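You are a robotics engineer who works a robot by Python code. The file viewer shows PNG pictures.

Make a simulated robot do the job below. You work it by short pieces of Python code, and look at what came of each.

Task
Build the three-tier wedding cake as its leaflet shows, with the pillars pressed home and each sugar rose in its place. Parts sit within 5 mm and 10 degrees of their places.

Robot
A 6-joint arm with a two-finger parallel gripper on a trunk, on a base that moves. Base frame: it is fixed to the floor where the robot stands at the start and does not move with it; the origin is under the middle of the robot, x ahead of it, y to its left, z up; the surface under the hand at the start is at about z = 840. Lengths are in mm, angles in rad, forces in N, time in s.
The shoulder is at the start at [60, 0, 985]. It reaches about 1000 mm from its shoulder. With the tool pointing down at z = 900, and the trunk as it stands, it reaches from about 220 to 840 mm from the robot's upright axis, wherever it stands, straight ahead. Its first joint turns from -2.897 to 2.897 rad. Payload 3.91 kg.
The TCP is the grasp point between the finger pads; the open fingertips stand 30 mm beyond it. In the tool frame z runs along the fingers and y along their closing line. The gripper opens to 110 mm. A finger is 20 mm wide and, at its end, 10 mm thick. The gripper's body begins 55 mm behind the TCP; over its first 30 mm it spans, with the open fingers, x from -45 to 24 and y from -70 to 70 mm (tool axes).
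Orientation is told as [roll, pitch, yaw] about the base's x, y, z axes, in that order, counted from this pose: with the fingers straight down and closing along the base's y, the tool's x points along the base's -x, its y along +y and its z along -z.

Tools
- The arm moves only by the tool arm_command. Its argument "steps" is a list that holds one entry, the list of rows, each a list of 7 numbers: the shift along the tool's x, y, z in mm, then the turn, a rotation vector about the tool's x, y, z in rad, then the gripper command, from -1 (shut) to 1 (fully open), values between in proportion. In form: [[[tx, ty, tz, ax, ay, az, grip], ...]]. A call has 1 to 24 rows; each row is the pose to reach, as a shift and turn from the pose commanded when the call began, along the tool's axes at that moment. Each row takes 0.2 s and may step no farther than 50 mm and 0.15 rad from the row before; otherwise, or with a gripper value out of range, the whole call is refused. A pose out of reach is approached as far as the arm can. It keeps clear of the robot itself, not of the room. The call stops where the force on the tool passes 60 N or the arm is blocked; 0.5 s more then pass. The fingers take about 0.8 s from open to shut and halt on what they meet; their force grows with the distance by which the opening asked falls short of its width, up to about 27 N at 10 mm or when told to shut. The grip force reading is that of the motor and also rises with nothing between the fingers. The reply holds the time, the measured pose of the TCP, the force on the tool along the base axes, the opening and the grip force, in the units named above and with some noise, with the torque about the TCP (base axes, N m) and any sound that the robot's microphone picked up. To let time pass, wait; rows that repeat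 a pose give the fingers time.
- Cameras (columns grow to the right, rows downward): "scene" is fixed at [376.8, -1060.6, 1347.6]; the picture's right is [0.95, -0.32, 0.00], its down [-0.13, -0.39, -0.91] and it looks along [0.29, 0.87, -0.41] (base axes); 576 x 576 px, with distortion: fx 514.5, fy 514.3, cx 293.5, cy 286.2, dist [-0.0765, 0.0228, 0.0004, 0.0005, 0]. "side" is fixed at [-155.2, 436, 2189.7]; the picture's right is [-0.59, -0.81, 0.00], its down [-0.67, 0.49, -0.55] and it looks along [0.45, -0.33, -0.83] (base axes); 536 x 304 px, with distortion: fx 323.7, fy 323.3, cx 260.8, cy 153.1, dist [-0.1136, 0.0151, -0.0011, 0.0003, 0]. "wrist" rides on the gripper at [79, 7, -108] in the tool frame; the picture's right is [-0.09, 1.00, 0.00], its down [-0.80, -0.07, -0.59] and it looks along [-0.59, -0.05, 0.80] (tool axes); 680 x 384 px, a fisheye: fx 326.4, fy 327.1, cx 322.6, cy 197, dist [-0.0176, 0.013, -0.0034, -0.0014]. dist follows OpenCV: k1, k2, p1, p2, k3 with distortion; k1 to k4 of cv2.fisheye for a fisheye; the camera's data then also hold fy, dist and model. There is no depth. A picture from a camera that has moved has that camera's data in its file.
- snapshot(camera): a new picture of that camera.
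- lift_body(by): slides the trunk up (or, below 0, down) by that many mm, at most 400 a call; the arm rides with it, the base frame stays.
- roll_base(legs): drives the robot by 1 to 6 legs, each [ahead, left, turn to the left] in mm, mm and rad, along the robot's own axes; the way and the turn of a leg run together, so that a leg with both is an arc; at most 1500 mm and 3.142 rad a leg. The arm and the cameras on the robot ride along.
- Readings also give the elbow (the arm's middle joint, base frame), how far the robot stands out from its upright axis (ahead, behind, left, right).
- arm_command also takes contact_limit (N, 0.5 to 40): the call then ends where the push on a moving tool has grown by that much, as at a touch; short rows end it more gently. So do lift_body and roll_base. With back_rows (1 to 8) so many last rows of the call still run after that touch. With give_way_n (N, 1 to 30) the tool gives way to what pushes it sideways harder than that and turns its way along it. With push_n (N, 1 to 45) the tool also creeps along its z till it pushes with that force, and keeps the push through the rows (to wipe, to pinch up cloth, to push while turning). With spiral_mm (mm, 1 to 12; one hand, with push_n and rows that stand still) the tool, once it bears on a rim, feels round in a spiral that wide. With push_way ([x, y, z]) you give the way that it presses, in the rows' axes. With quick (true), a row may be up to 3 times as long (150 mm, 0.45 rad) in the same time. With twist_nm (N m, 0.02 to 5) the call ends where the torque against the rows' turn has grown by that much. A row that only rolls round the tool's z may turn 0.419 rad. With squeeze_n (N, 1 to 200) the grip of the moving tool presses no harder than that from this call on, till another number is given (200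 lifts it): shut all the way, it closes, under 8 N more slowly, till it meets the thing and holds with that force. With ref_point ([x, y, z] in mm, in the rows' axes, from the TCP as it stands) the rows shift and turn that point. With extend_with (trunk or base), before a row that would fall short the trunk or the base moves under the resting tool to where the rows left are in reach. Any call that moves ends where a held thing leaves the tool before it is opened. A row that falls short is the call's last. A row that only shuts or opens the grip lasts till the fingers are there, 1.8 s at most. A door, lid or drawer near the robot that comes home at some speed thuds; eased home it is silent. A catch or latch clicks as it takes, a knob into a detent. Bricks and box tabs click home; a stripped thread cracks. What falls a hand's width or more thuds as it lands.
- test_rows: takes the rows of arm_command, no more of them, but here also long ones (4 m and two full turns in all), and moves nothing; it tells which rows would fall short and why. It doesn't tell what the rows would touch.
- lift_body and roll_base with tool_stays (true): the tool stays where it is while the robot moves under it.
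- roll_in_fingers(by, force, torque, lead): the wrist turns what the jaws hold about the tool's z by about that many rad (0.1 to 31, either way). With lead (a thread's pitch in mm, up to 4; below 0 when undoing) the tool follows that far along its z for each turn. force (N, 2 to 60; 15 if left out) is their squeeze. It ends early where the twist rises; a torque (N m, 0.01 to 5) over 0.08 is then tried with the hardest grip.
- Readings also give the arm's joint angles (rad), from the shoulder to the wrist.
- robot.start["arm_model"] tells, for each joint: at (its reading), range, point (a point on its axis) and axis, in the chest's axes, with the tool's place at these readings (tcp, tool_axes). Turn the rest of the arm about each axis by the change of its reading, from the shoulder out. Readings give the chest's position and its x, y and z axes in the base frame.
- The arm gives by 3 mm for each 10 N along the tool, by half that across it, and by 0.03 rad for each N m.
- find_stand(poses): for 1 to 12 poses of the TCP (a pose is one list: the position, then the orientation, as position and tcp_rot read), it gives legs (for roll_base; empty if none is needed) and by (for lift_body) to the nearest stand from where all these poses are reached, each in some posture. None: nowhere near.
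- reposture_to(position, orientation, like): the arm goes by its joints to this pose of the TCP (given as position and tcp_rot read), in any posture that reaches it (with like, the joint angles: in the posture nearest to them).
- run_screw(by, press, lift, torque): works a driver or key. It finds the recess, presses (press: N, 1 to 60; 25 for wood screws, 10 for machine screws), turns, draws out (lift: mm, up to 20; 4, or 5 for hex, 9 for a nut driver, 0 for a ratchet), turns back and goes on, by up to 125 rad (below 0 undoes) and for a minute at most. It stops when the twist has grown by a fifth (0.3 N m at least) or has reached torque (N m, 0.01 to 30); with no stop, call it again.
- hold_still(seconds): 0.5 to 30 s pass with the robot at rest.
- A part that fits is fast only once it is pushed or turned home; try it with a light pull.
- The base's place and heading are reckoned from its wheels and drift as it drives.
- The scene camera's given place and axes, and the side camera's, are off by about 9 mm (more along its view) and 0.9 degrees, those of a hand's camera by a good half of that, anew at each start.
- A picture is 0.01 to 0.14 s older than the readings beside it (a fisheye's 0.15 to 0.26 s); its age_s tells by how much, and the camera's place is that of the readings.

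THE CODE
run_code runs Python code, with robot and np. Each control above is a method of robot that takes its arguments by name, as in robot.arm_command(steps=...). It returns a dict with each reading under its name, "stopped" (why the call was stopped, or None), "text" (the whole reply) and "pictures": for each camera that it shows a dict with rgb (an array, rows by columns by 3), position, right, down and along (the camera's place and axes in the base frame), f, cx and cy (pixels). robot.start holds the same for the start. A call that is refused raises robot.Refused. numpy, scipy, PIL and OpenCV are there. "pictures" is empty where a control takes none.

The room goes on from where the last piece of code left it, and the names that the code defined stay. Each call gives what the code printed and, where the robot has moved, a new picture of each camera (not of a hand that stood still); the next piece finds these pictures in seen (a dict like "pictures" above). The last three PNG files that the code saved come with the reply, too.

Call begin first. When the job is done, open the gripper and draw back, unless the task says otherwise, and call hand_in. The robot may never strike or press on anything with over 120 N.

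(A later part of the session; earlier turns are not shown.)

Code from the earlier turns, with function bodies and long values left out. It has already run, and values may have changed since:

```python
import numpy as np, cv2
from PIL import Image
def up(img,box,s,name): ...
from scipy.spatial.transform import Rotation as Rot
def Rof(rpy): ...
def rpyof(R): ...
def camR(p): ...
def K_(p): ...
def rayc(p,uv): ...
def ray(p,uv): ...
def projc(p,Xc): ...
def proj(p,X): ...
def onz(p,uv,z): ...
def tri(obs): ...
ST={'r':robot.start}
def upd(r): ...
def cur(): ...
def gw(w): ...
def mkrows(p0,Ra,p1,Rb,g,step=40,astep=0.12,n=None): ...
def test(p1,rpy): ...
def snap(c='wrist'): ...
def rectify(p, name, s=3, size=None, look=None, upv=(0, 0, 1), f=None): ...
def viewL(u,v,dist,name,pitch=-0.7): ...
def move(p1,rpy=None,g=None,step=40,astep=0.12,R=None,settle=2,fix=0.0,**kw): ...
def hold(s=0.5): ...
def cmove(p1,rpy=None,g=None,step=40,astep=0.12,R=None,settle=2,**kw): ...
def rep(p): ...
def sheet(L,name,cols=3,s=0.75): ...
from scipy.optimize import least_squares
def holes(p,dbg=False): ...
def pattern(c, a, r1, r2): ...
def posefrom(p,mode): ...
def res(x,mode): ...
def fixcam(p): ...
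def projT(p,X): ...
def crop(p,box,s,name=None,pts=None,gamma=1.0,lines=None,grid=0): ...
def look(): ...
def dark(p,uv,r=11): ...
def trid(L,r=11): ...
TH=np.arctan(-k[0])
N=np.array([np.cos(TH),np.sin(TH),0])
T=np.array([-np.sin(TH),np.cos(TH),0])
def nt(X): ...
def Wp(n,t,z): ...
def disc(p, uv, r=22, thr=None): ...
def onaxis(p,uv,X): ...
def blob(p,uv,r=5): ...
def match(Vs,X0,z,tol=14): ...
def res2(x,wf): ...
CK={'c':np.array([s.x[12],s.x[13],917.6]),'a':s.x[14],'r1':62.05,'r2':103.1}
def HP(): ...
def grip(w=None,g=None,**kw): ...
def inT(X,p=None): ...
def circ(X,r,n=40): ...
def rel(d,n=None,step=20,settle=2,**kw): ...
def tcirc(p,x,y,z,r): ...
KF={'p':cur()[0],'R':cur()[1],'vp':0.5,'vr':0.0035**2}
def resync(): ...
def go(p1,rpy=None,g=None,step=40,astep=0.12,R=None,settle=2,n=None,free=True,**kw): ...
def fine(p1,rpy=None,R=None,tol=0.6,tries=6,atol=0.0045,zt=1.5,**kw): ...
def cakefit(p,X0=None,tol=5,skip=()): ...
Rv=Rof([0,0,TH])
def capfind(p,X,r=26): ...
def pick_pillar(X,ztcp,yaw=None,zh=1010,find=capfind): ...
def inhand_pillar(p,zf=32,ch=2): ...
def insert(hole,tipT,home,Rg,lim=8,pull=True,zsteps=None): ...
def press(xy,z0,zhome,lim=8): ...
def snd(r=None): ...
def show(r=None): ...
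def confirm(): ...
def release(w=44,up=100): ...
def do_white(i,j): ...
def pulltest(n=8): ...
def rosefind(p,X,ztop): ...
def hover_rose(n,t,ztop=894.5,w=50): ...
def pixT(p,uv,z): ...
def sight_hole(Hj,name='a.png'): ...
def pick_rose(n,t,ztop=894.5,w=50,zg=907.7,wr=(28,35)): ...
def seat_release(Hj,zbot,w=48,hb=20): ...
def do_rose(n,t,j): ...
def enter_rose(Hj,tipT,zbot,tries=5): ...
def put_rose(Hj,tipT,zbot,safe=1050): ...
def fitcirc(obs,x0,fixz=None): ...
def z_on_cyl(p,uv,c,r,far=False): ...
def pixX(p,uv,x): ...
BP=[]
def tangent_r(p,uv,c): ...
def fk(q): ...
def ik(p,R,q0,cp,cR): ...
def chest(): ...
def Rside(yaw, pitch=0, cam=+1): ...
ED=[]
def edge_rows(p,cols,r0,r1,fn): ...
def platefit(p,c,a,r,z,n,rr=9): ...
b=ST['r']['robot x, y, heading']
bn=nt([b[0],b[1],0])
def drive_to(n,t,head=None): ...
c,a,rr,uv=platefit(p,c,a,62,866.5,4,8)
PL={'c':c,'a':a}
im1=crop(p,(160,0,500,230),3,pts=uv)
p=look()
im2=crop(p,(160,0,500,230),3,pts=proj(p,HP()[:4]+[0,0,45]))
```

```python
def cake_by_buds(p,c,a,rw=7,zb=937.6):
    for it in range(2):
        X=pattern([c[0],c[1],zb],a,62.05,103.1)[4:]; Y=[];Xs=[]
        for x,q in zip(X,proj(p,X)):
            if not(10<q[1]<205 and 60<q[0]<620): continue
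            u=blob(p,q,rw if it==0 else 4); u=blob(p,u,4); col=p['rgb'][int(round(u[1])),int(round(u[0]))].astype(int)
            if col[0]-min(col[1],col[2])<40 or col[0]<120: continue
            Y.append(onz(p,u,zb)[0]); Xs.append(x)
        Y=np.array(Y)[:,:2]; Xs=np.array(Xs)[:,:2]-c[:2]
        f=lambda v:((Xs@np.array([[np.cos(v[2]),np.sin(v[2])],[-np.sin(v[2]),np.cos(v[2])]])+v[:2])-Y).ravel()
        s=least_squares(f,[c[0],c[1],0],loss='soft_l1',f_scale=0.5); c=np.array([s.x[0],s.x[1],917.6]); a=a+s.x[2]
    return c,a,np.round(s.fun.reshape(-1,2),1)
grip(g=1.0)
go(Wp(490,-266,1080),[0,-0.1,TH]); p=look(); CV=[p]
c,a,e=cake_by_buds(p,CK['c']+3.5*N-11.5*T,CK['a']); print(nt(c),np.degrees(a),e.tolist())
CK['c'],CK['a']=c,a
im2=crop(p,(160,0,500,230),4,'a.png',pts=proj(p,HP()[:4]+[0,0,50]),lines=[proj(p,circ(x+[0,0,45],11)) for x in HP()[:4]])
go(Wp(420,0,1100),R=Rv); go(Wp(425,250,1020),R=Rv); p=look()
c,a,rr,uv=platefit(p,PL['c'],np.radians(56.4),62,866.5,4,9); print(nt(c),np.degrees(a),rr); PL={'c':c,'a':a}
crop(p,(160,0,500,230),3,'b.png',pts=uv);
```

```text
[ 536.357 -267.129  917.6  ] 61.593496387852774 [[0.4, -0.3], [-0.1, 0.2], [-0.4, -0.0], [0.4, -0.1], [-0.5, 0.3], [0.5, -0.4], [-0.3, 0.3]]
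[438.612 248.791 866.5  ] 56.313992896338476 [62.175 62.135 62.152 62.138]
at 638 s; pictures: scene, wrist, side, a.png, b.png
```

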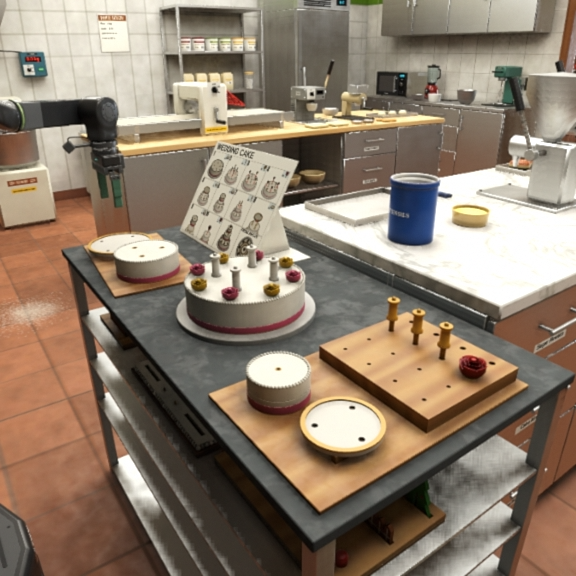

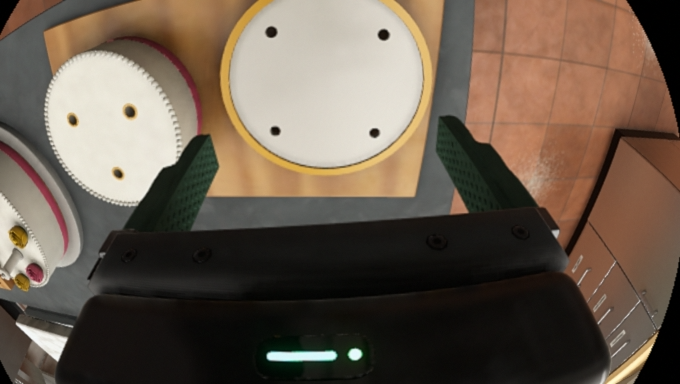

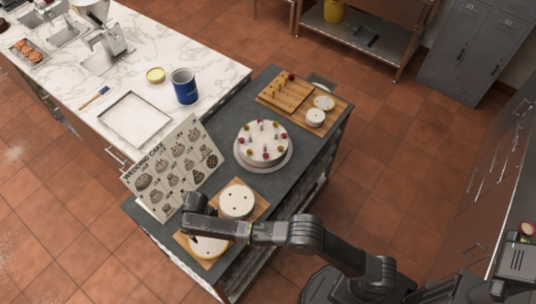

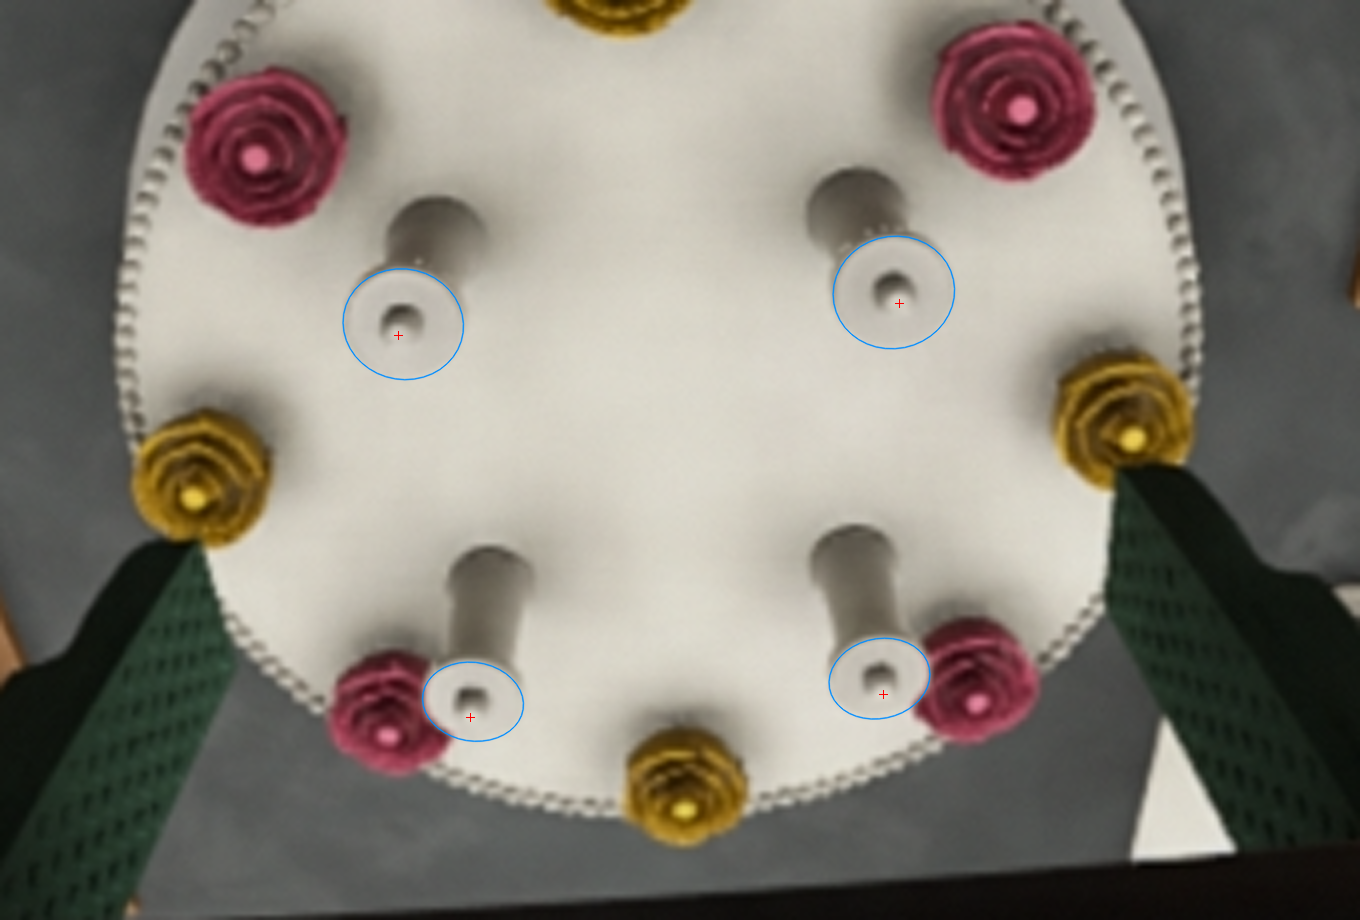

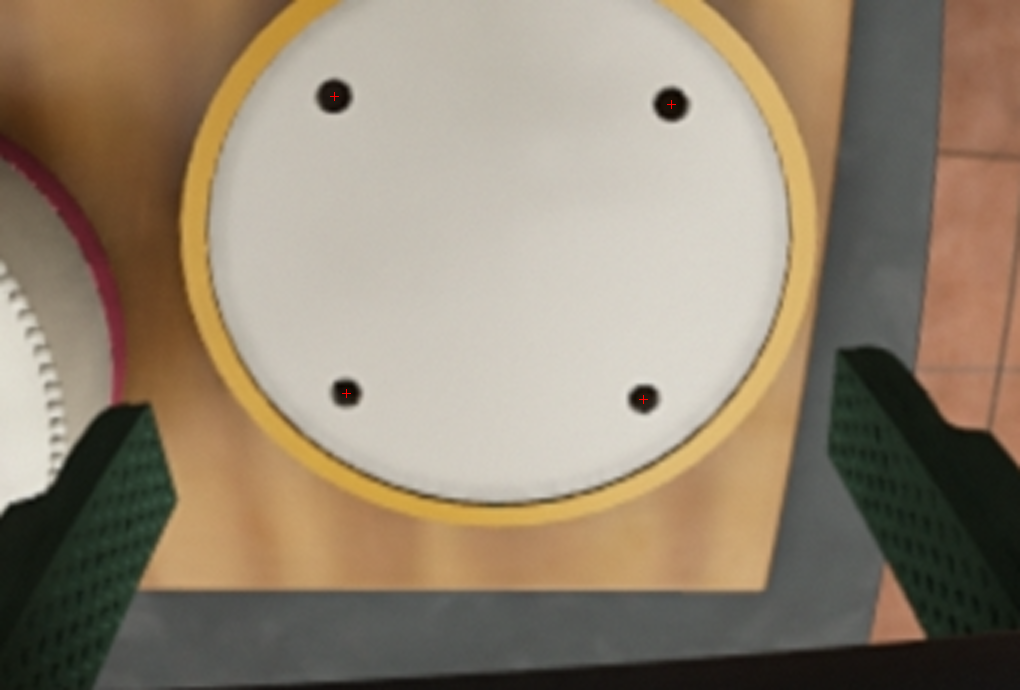

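```python
go(Wp(270,120,1180),R=Rv)
cp,cR=chest(); Rs=Rside(TH,0,-1)
qq,e=ik(Wp(300,120,1130),Rs,[0,0.5,0,2.0,0,-0.9,-1.5],cp,cR); print(qq,e,rpyof(Rs))
r=upd(robot.reposture_to(position=Wp(300,120,1130).tolist(),orientation=rpyof(Rs).tolist(),like=qq.tolist())); show(); print(r['joint angles']); resync()
go(Wp(290,249,1050),R=Rs)
go(Wp(290,249,985),R=Rs); p=look(); show(); print(ST['r']['joint angles'])
A=PL['a']+np.arange(4)*np.pi/2; X=np.c_[PL['c'][0]+62.1*np.cos(A),PL['c'][1]+62.1*np.sin(A),np.full(4,866.5)]
def rot90(im,name): Image.fromarray(np.ascontiguousarray(np.rot90(im,-1))).save(name)
rot90(crop(p,(320,0,620,230),4,pts=proj(p,X)),'a.png')
```

```text
[-0.51   0.275  0.     1.894  0.799 -0.775 -2.204] 2.45622818394333e-13 [-1.571  0.     1.874]
t 643.8 pos [250.2, 204.0, 1129.9] rot [-1.57, 0.002, 1.873] F [-0.7, 0.3, 0.2] T [0.01, -0.03, 0.0] w 110.1 gf 0.1 
[-0.508, 0.272, 0.0, 1.894, 0.801, -0.771, -2.208]
t 647.1 pos [202.2, 319.6, 984.0] rot [-1.569, 0.0, 1.873] F [0.1, -0.4, 0.2] T [-0.03, -0.03, -0.02] w 110.1 gf 0.0 
[-0.801, 0.73, 0.0, 1.813, 0.911, -1.173, -2.032]
at 647 s; pictures: scene, wrist, side, a.png
```

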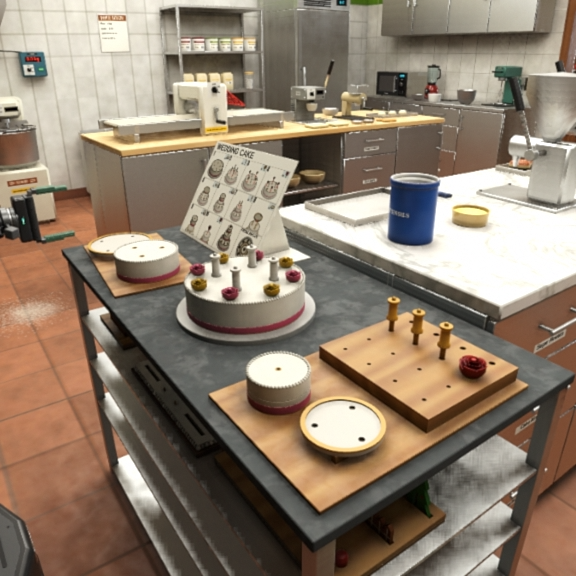

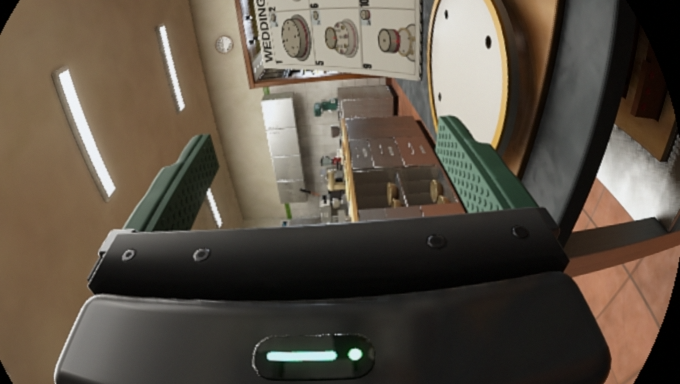

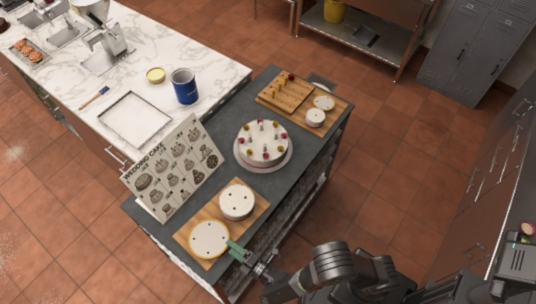

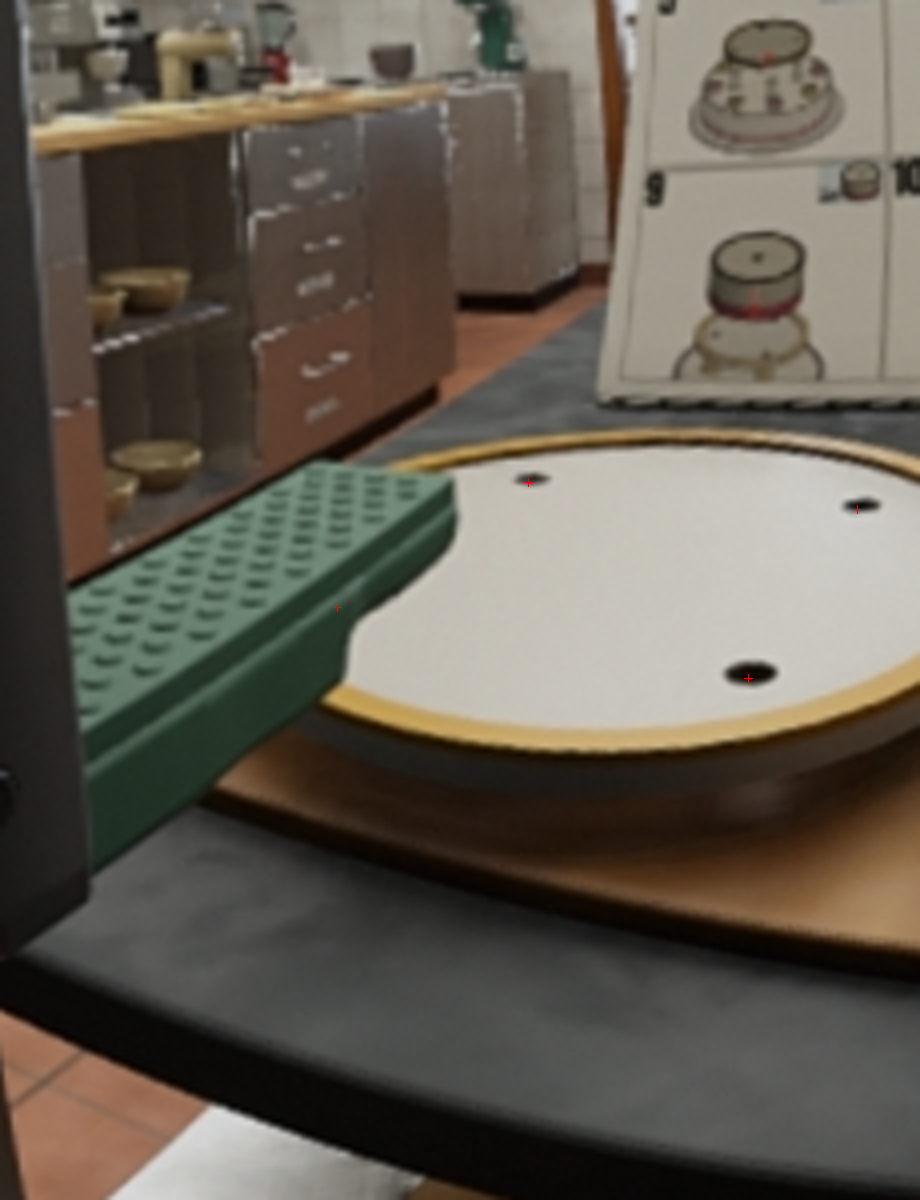

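```python
def holes_seen(p,X,rr=5):
    uv=np.array([dark(p,dark(p,q,rr+1),rr) for q in proj(p,X)]); return uv,onz(p,uv,X[0,2])
HS=[]
for q in [(330,235,1000),(345,249,1020)]:
    go(Wp(*q),g=gw(17)); p=look(); HS.append(p)
    uv,Y=holes_seen(p,X,7); print(uv.round(1).tolist(),(nt(Y)-nt(X))[:,:2].round(1).tolist())
go(Wp(255,249,960)); fine(Wp(255,249,866),R=Rs,tol=1.5,tries=3); p=look(); show()
def plate_lines(p,c,R,zs): return [proj(p,circ([c[0],c[1],z],R,120)) for z in zs]
rot90(crop(p,(260,0,400,230),6,gamma=0.6,lines=plate_lines(p,PL['c'],88.5,[860,868.5])),'a.png')
rot90(crop(p,(260,0,400,230),6,gamma=0.6),'b.png')
```

```text
[[465.2, 119.0], [507.0, 179.3], [537.8, 70.3], [480.7, 29.3]] [[11.3, 5.5], [3.6, 2.6], [3.0, 1.3], [4.0, 0.9]]
[[490.6, 112.9], [538.5, 174.7], [575.1, 60.6], [507.9, 20.0]] [[5.3, 3.2], [1.5, 2.1], [1.4, 1.2], [2.3, 0.9]]
t 655.5 pos [169.2, 314.6, 865.6] rot [-1.571, 0.0, 1.875] F [-0.5, 0.4, -0.4] T [0.01, -0.02, -0.05] w 16.7 gf 0.1
at 656 s; pictures: scene, wrist, side, a.png, b.png
```

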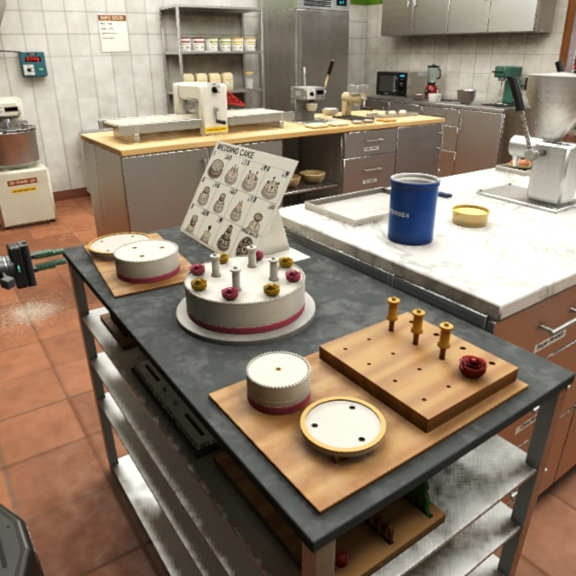

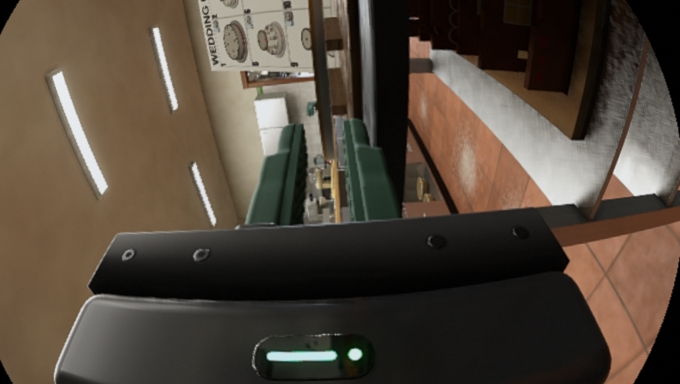

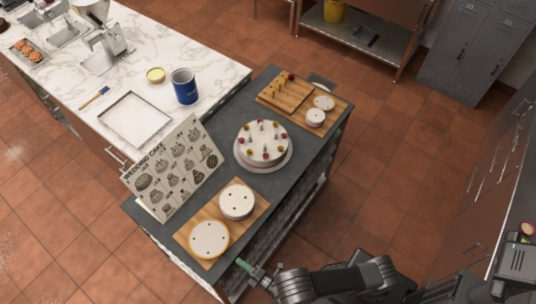

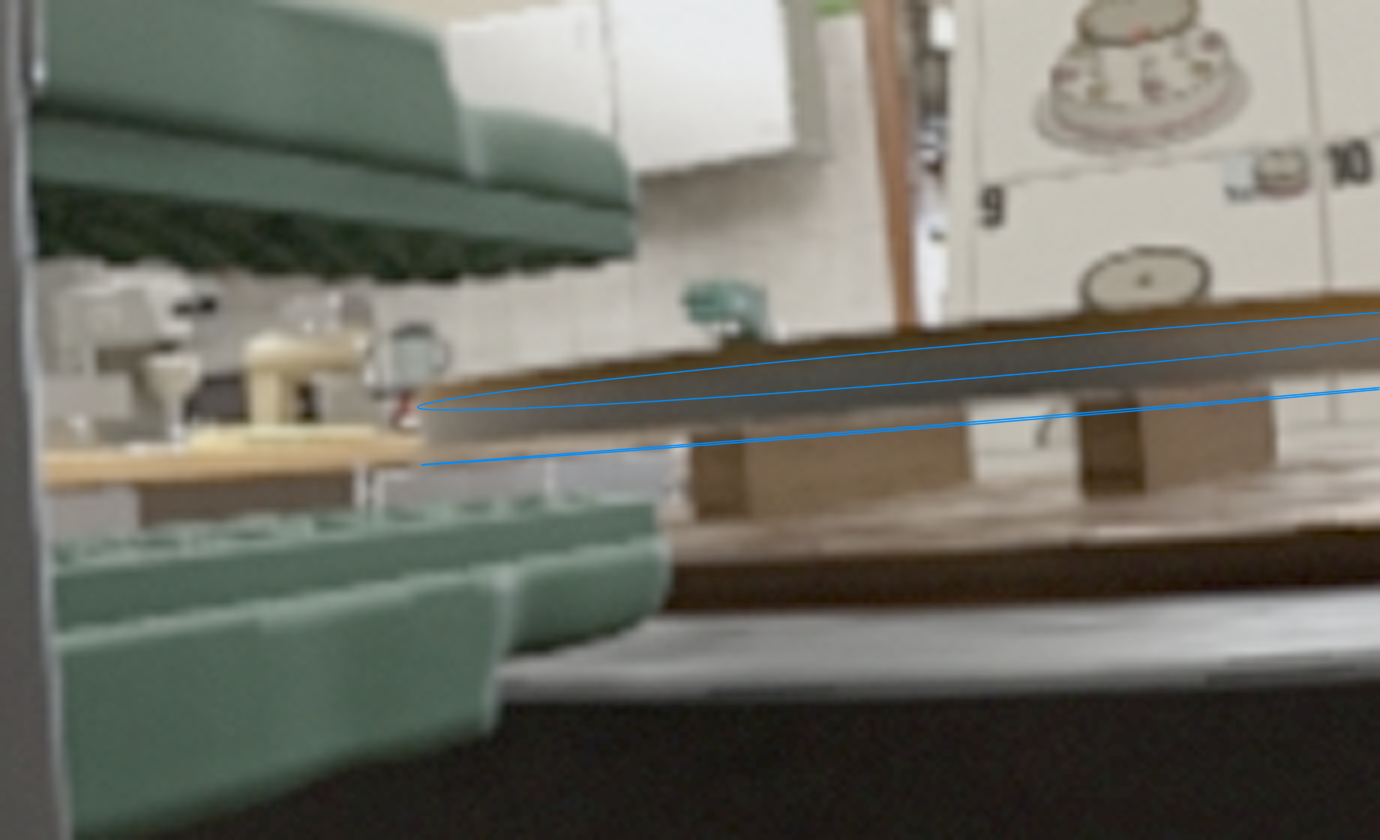

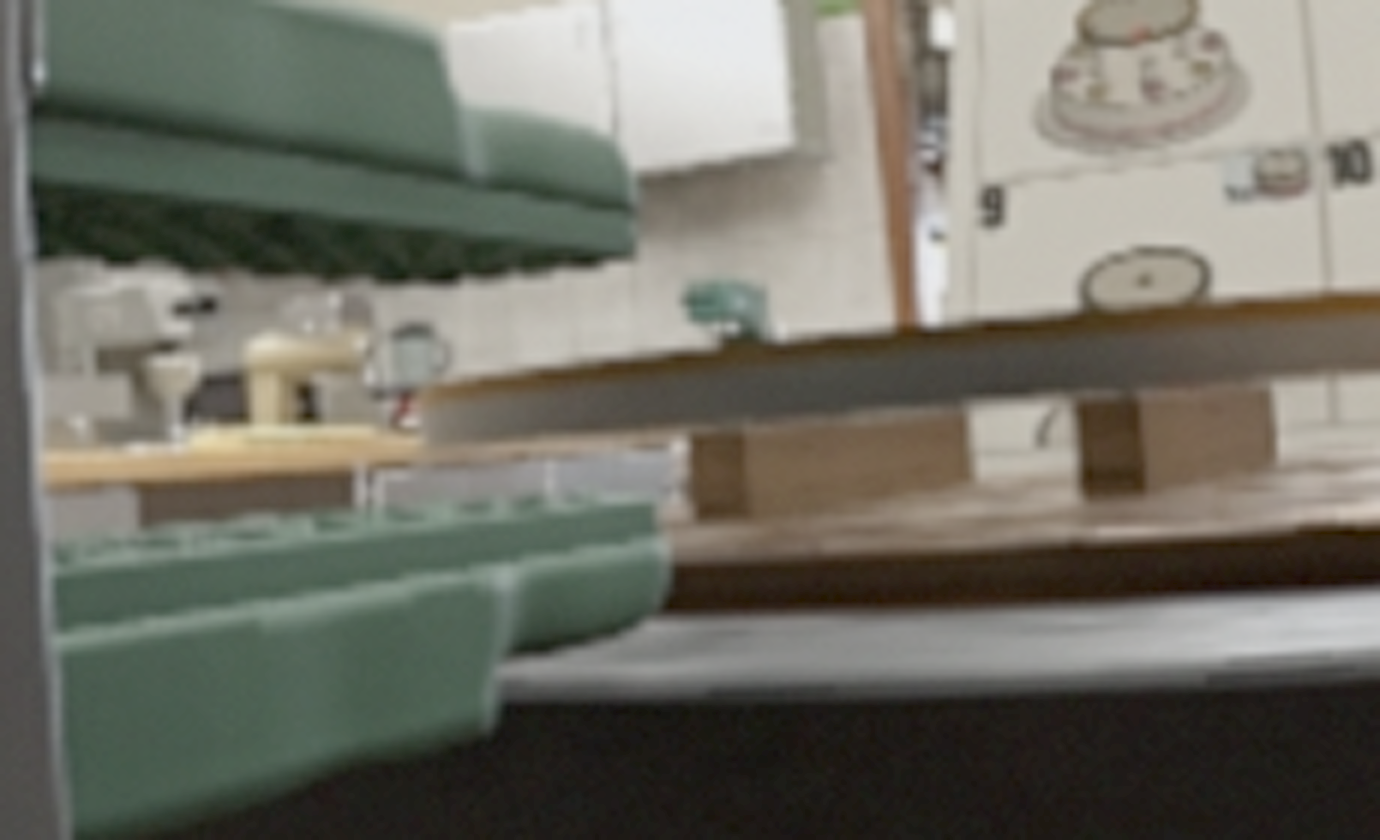

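```python
def ringX(c,a,r,n): A=a+np.arange(n)*2*np.pi/n; return np.c_[c[0]+r*np.cos(A),c[1]+r*np.sin(A),np.full(n,c[2])]
def fitring(obs,c,a,r,n):
    f=lambda x:np.concatenate([(proj(p,ringX(x[:3],x[3],r,n)[idx])-uv).ravel() for p,idx,uv in obs])
    s=least_squares(f,[*c,a],loss='soft_l1',f_scale=0.5); return s.x[:3],s.x[3],s.fun.round(1)
obs=[(p,[0,1,2,3],holes_seen(p,X,7)[0]) for p in HS]
for o in ([obs[0]],[obs[1]],obs):
    c,a,e=fitring(o,PL['c'],PL['a'],62.1,4); print(nt(c),np.degrees(a),e)
go(Wp(312,249.5,868),step=10,contact_limit=3); show(); p=look()
rot90(crop(p,(270,0,390,200),7,gamma=0.6,lines=plate_lines(p,c,88.5,[862,870.5])),'a.png')
```

```text
[439.081 249.278 868.551] 56.14884921884608 [ 2.8 -0.2 -0.   0.2 -0.1  0.  -0.3 -0. ]
[438.05  249.464 868.435] 56.24181924546227 [ 1.3 -0.  -0.2  0.1 -0.  -0.  -0.2 -0.1]
[438.066 249.234 868.885] 56.16614949674067 [ 2.9  0.2  0.2  1.   0.3  0.4 -0.1  0.1  0.9 -0.4 -0.6 -0.1 -0.5 -0.3 -0.6 -0.5]
t 658.5 pos [223.3, 332.9, 869.1] rot [-1.571, 0.0, 1.875] F [-0.2, 0.3, 0.2] T [0.04, -0.02, -0.03] w 16.7 gf 0.1
at 659 s; pictures: scene, wrist, side, a.png
```

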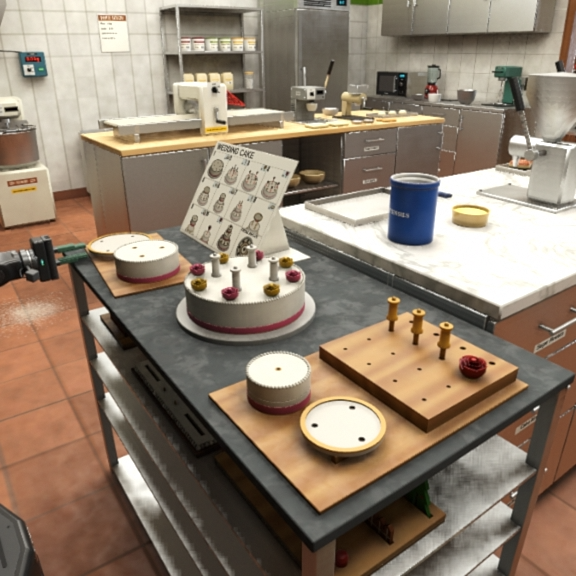

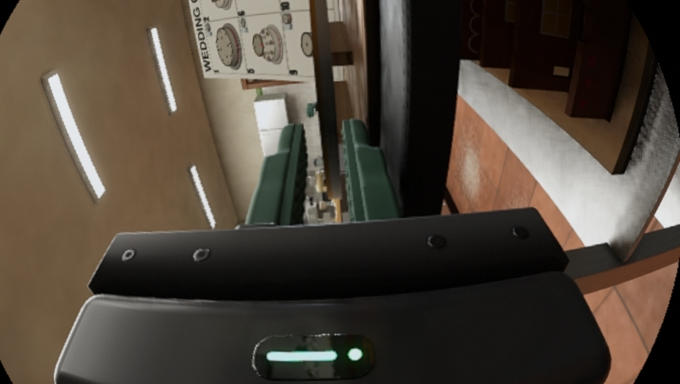

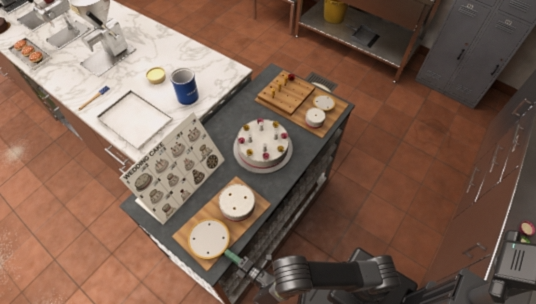

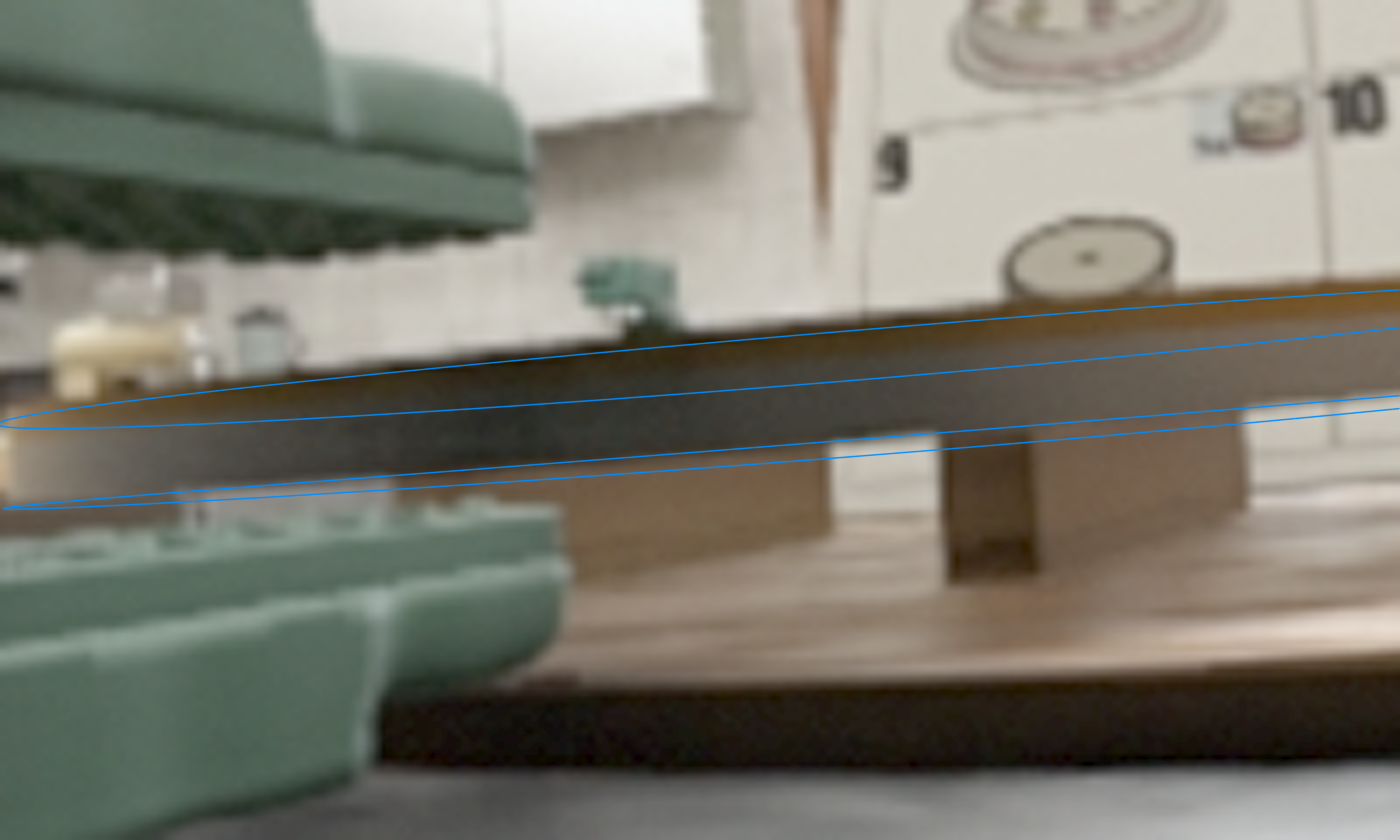

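```python
PL={'c':np.array([*Wp(438.4,249.3,0)[:2],869.0]),'a':np.radians(56.2)}
r=go(Wp(344,249.3,868),step=4,contact_limit=3); show(); print(nt(cur()[0]))
pA=look()
if not r['stopped']:
    go(Wp(344,249.3,867.6))
    pre=(KF['p'].copy(),KF['R'].copy(),cur())
    grip(g=-1,squeeze_n=200); show(); hold(); show(); snd()
    pB=look()
    go(KF['p']+[0,0,15],step=3,free=False); show(); snd()
    pC=look()
    ims=[np.rot90(crop(p,(290,0,370,225),6,gamma=0.6),-1) for p in (pA,pB,pC)]
    Image.fromarray(np.vstack(ims)).save('a.png')
```

```text
t 661.2 pos [256.4, 339.8, 868.7] rot [-1.571, 0.0, 1.875] F [0.9, 0.3, 0.8] T [-0.02, -0.04, 0.0] w 16.7 gf 0.1 
[346.229 247.649 868.7  ]
t 663.2 pos [254.5, 339.4, 866.4] rot [-1.567, 0.003, 1.873] F [1.0, -0.6, -0.4] T [0.01, 0.03, -0.03] w 8.5 gf 27.3 
t 663.7 pos [254.5, 339.5, 866.5] rot [-1.567, 0.003, 1.873] F [0.2, -0.4, -0.3] T [-0.03, 0.03, -0.05] w 8.5 gf 26.5 
    {'mean force': [0.13, -0.2, -0.2]}
t 665.9 pos [253.5, 340.7, 882.3] rot [-1.573, 0.0, 1.876] F [0.6, 0.1, -0.8] T [-0.05, 0.15, -0.02] w 8.5 gf 27.2 
    {'mean force': [-0.12, -0.15, -1.38]}
at 666 s; pictures: scene, wrist, side, a.png
```

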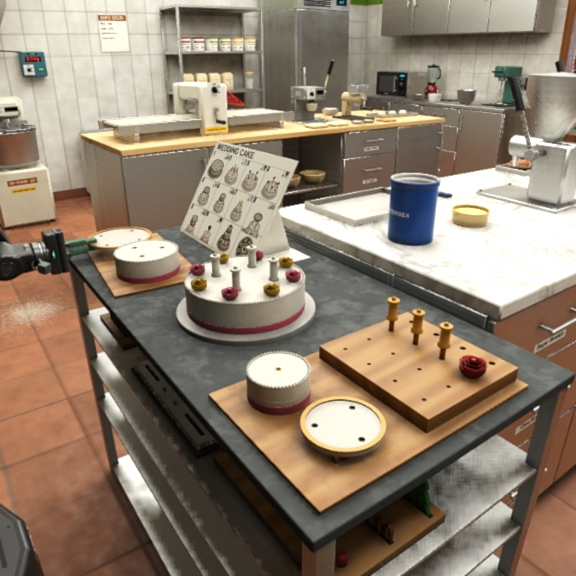

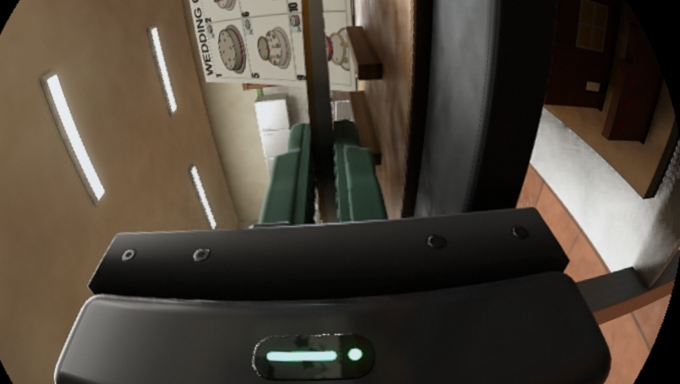

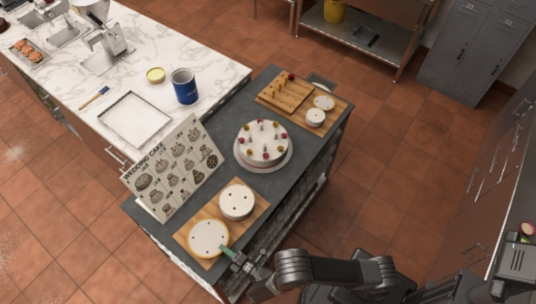

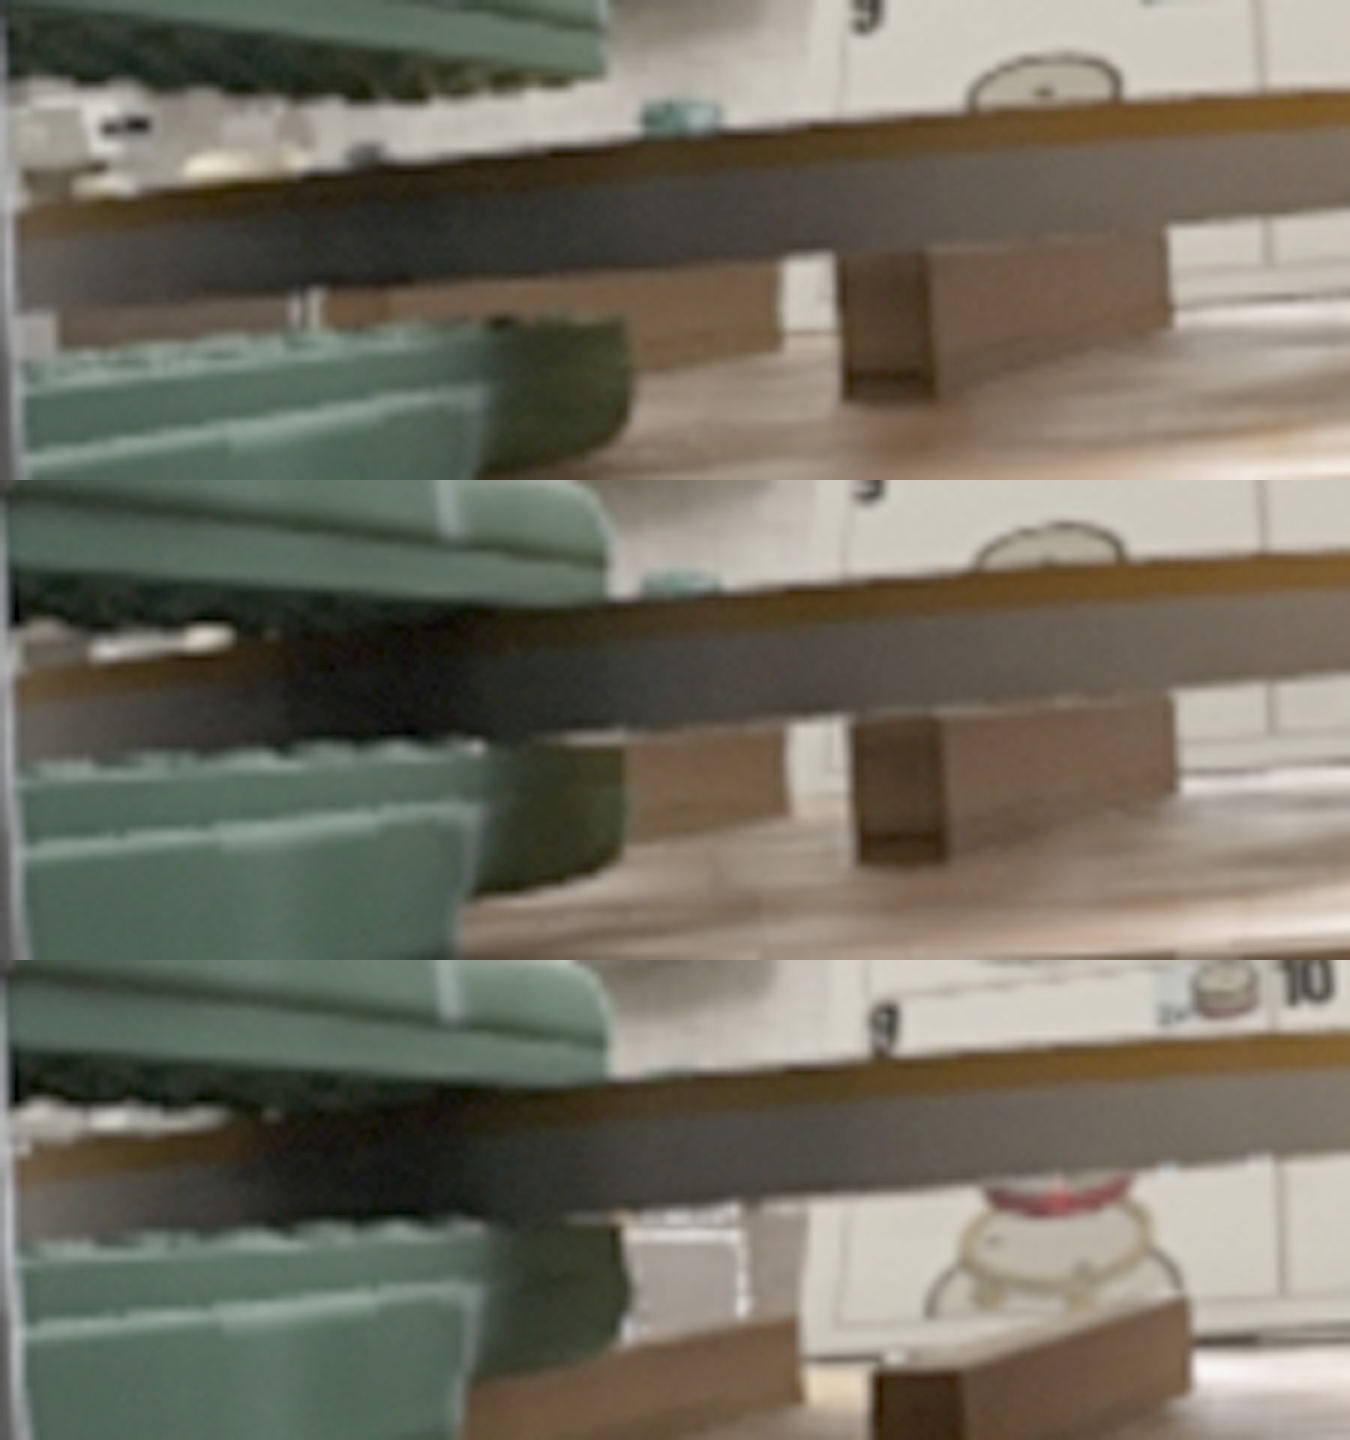

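```python
tg=0.7*pB['tcp']+0.3*pre[0]; Rg=Rot.from_matrix([pB['R'],pre[1],pre[2][1]]).mean().as_matrix()
cT=(PL['c']-[0,0,2.5]-tg)@Rg; yawg=np.arctan2(Rg[1,2],Rg[0,2]); arel=PL['a']-yawg; print(cT,np.degrees(yawg),np.degrees(arel))
go(Wp(335,249,1060),step=20); show()
yp=CK['a']-arel; Rp=Rside(yp,0,-1)
def tcp_for(c,R,cT,z): q=np.array(c,float)-R@cT; q[2]=z; return q
go(Wp(345,-150,1060),R=Rp,step=25,astep=0.05)
go(tcp_for(CK['c'],Rp,cT,1060),R=Rp,step=20); show(); print(ST['r']['joint angles'])
PV=[look()]
go(tcp_for(CK['c'],Rp,cT,1010),R=Rp,step=15); PV.append(look())
def pegs(): return HP()[:4]+[0,0,45]
ims=[np.rot90(crop(p,(330,0,520,230),5,gamma=0.9,lines=[proj(p,circ(x,11)) for x in pegs()],pts=np.r_[proj(p,pegs()+[0,0,5.5]),proj(p,HP()[4:]+[0,0,20])]),-1) for p in PV]
Image.fromarray(np.ascontiguousarray(ims[0])).save('a.png'); Image.fromarray(np.ascontiguousarray(ims[1])).save('b.png')
```

```text
[-1.069  0.129 94.149] 17.382445247821508 38.817554752178495
t 668.8 pos [244.2, 338.3, 1061.7] rot [-1.573, 0.0, 1.876] F [0.3, 0.7, -1.0] T [-0.02, 0.11, -0.02] w 8.5 gf 27.3 
t 675.4 pos [506.9, -131.2, 1059.8] rot [-1.57, 0.002, 1.972] F [0.1, 0.0, -0.8] T [-0.05, 0.12, -0.02] w 8.5 gf 27.1 
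[0.527, 0.805, 0.0, 1.552, -0.777, -0.951, -1.054]
at 678 s; pictures: scene, wrist, side, a.png, b.png
```

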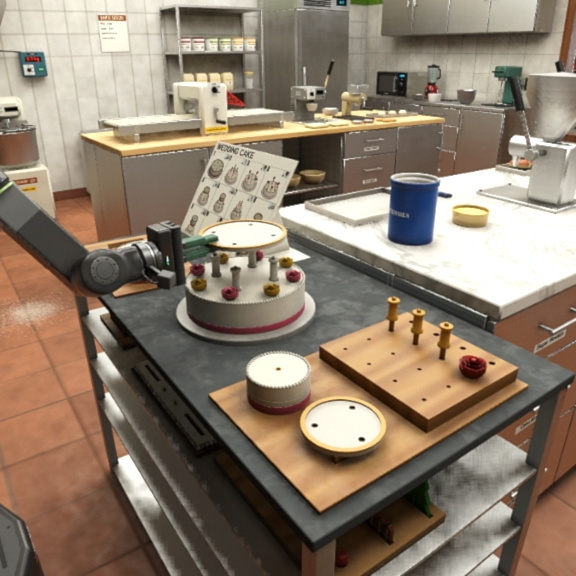

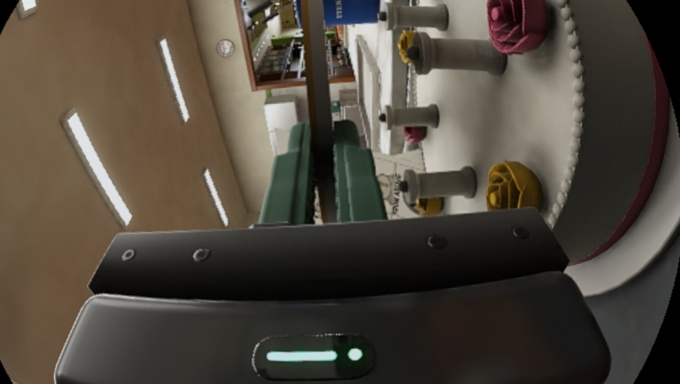

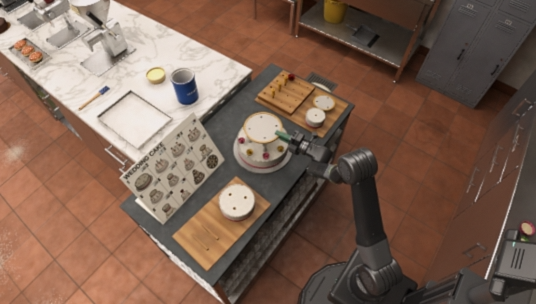

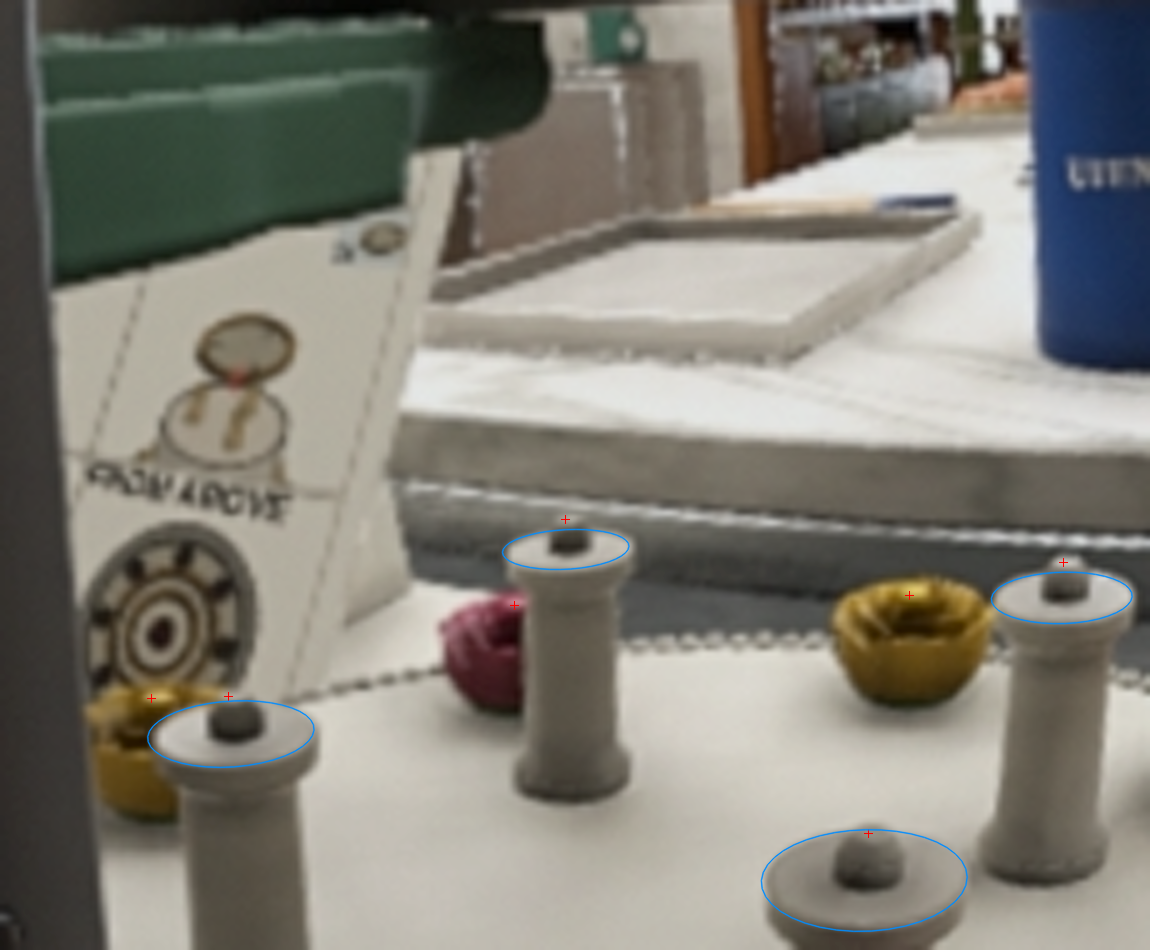

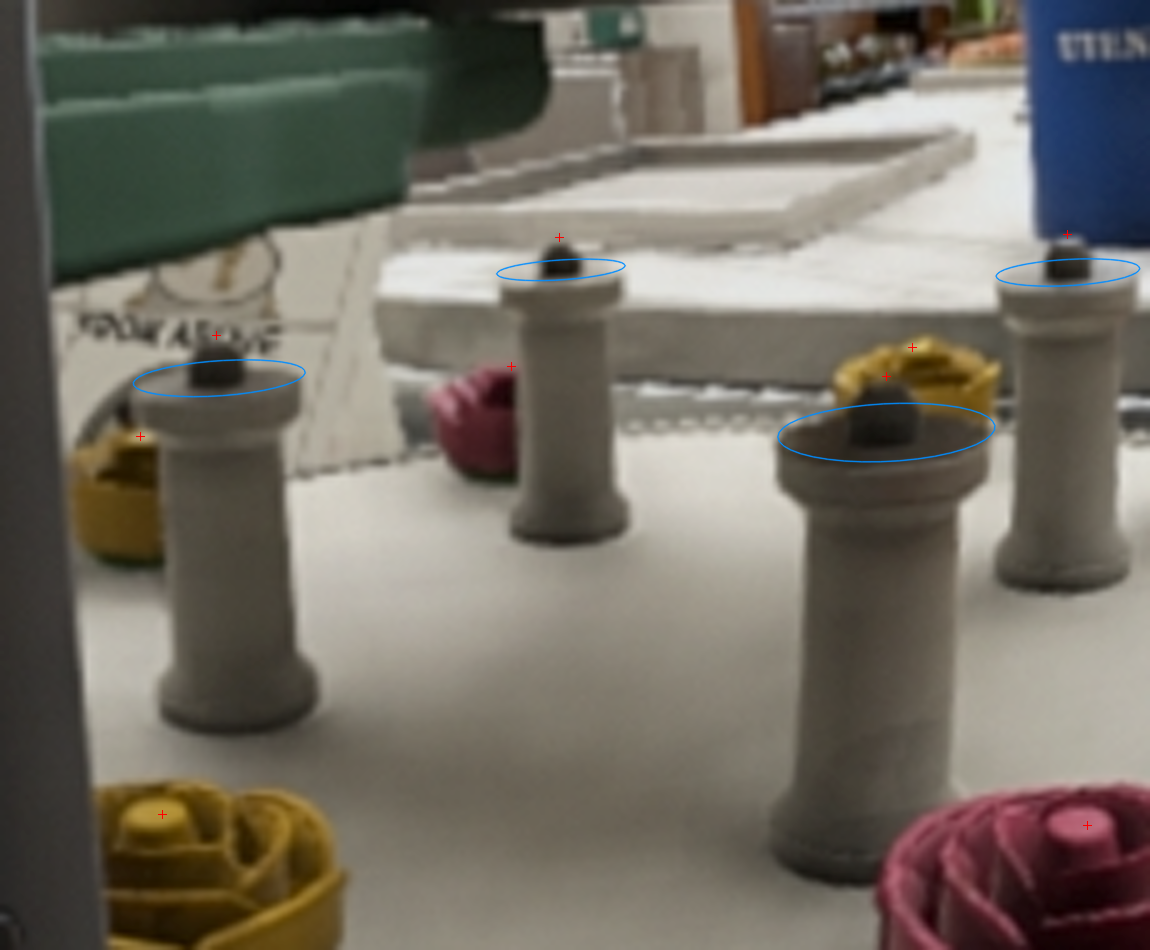

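```python
def fine2(p1,R,tries=4):
    go(p1,R=R,step=10)
    for i in range(tries):
        q=np.array(p1,float); q[2]+=0.4*(-1)**i
        a=np.linalg.norm(Rot.from_matrix(KF['R']@R.T).as_rotvec())
        go(q,R=R)
    return cur()[0]-p1, Rot.from_matrix(cur()[1]@R.T).as_rotvec()
tp=tcp_for(CK['c'],Rp,cT,979)
print(fine2(tp,Rp,3))
p=look()
rot90(crop(p,(300,0,440,230),6,gamma=0.7,lines=[proj(p,circ(x,11)) for x in pegs()],pts=proj(p,pegs()+[0,0,5.5])),'a.png')
r=go(tcp_for(CK['c'],Rp,cT,964.5),step=1.5,contact_limit=3,free=False); show(); snd(); print(cur()[0]-tp)
hold(); show(); snd()
p=look()
rot90(crop(p,(300,0,440,230),6,gamma=0.6),'b.png')
```

```text
(array([ 1.018, -0.13 ,  0.3  ]), array([-0.002,  0.002,  0.003]))
STOPPED stopped in row 11: the force on the tool changed by as much as was asked; the commanded pose now lies on the row's line, as far along as the tool got
t 684.4 pos [504.3, -131.8, 967.2] rot [-1.576, 0.003, 1.969] F [-0.1, -0.1, 1.2] T [-0.01, -0.01, 0.0] w 8.5 gf 27.1 STOP
[ -0.982   0.27  -11.8  ]
t 684.9 pos [504.3, -131.8, 967.2] rot [-1.572, 0.0, 1.969] F [-1.1, 0.7, 1.3] T [-0.03, 0.07, -0.04] w 8.5 gf 27.3 
    {'mean force': [-0.55, 0.26, 1.08]}
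at 685 s; pictures: scene, wrist, side, a.png, b.png
```

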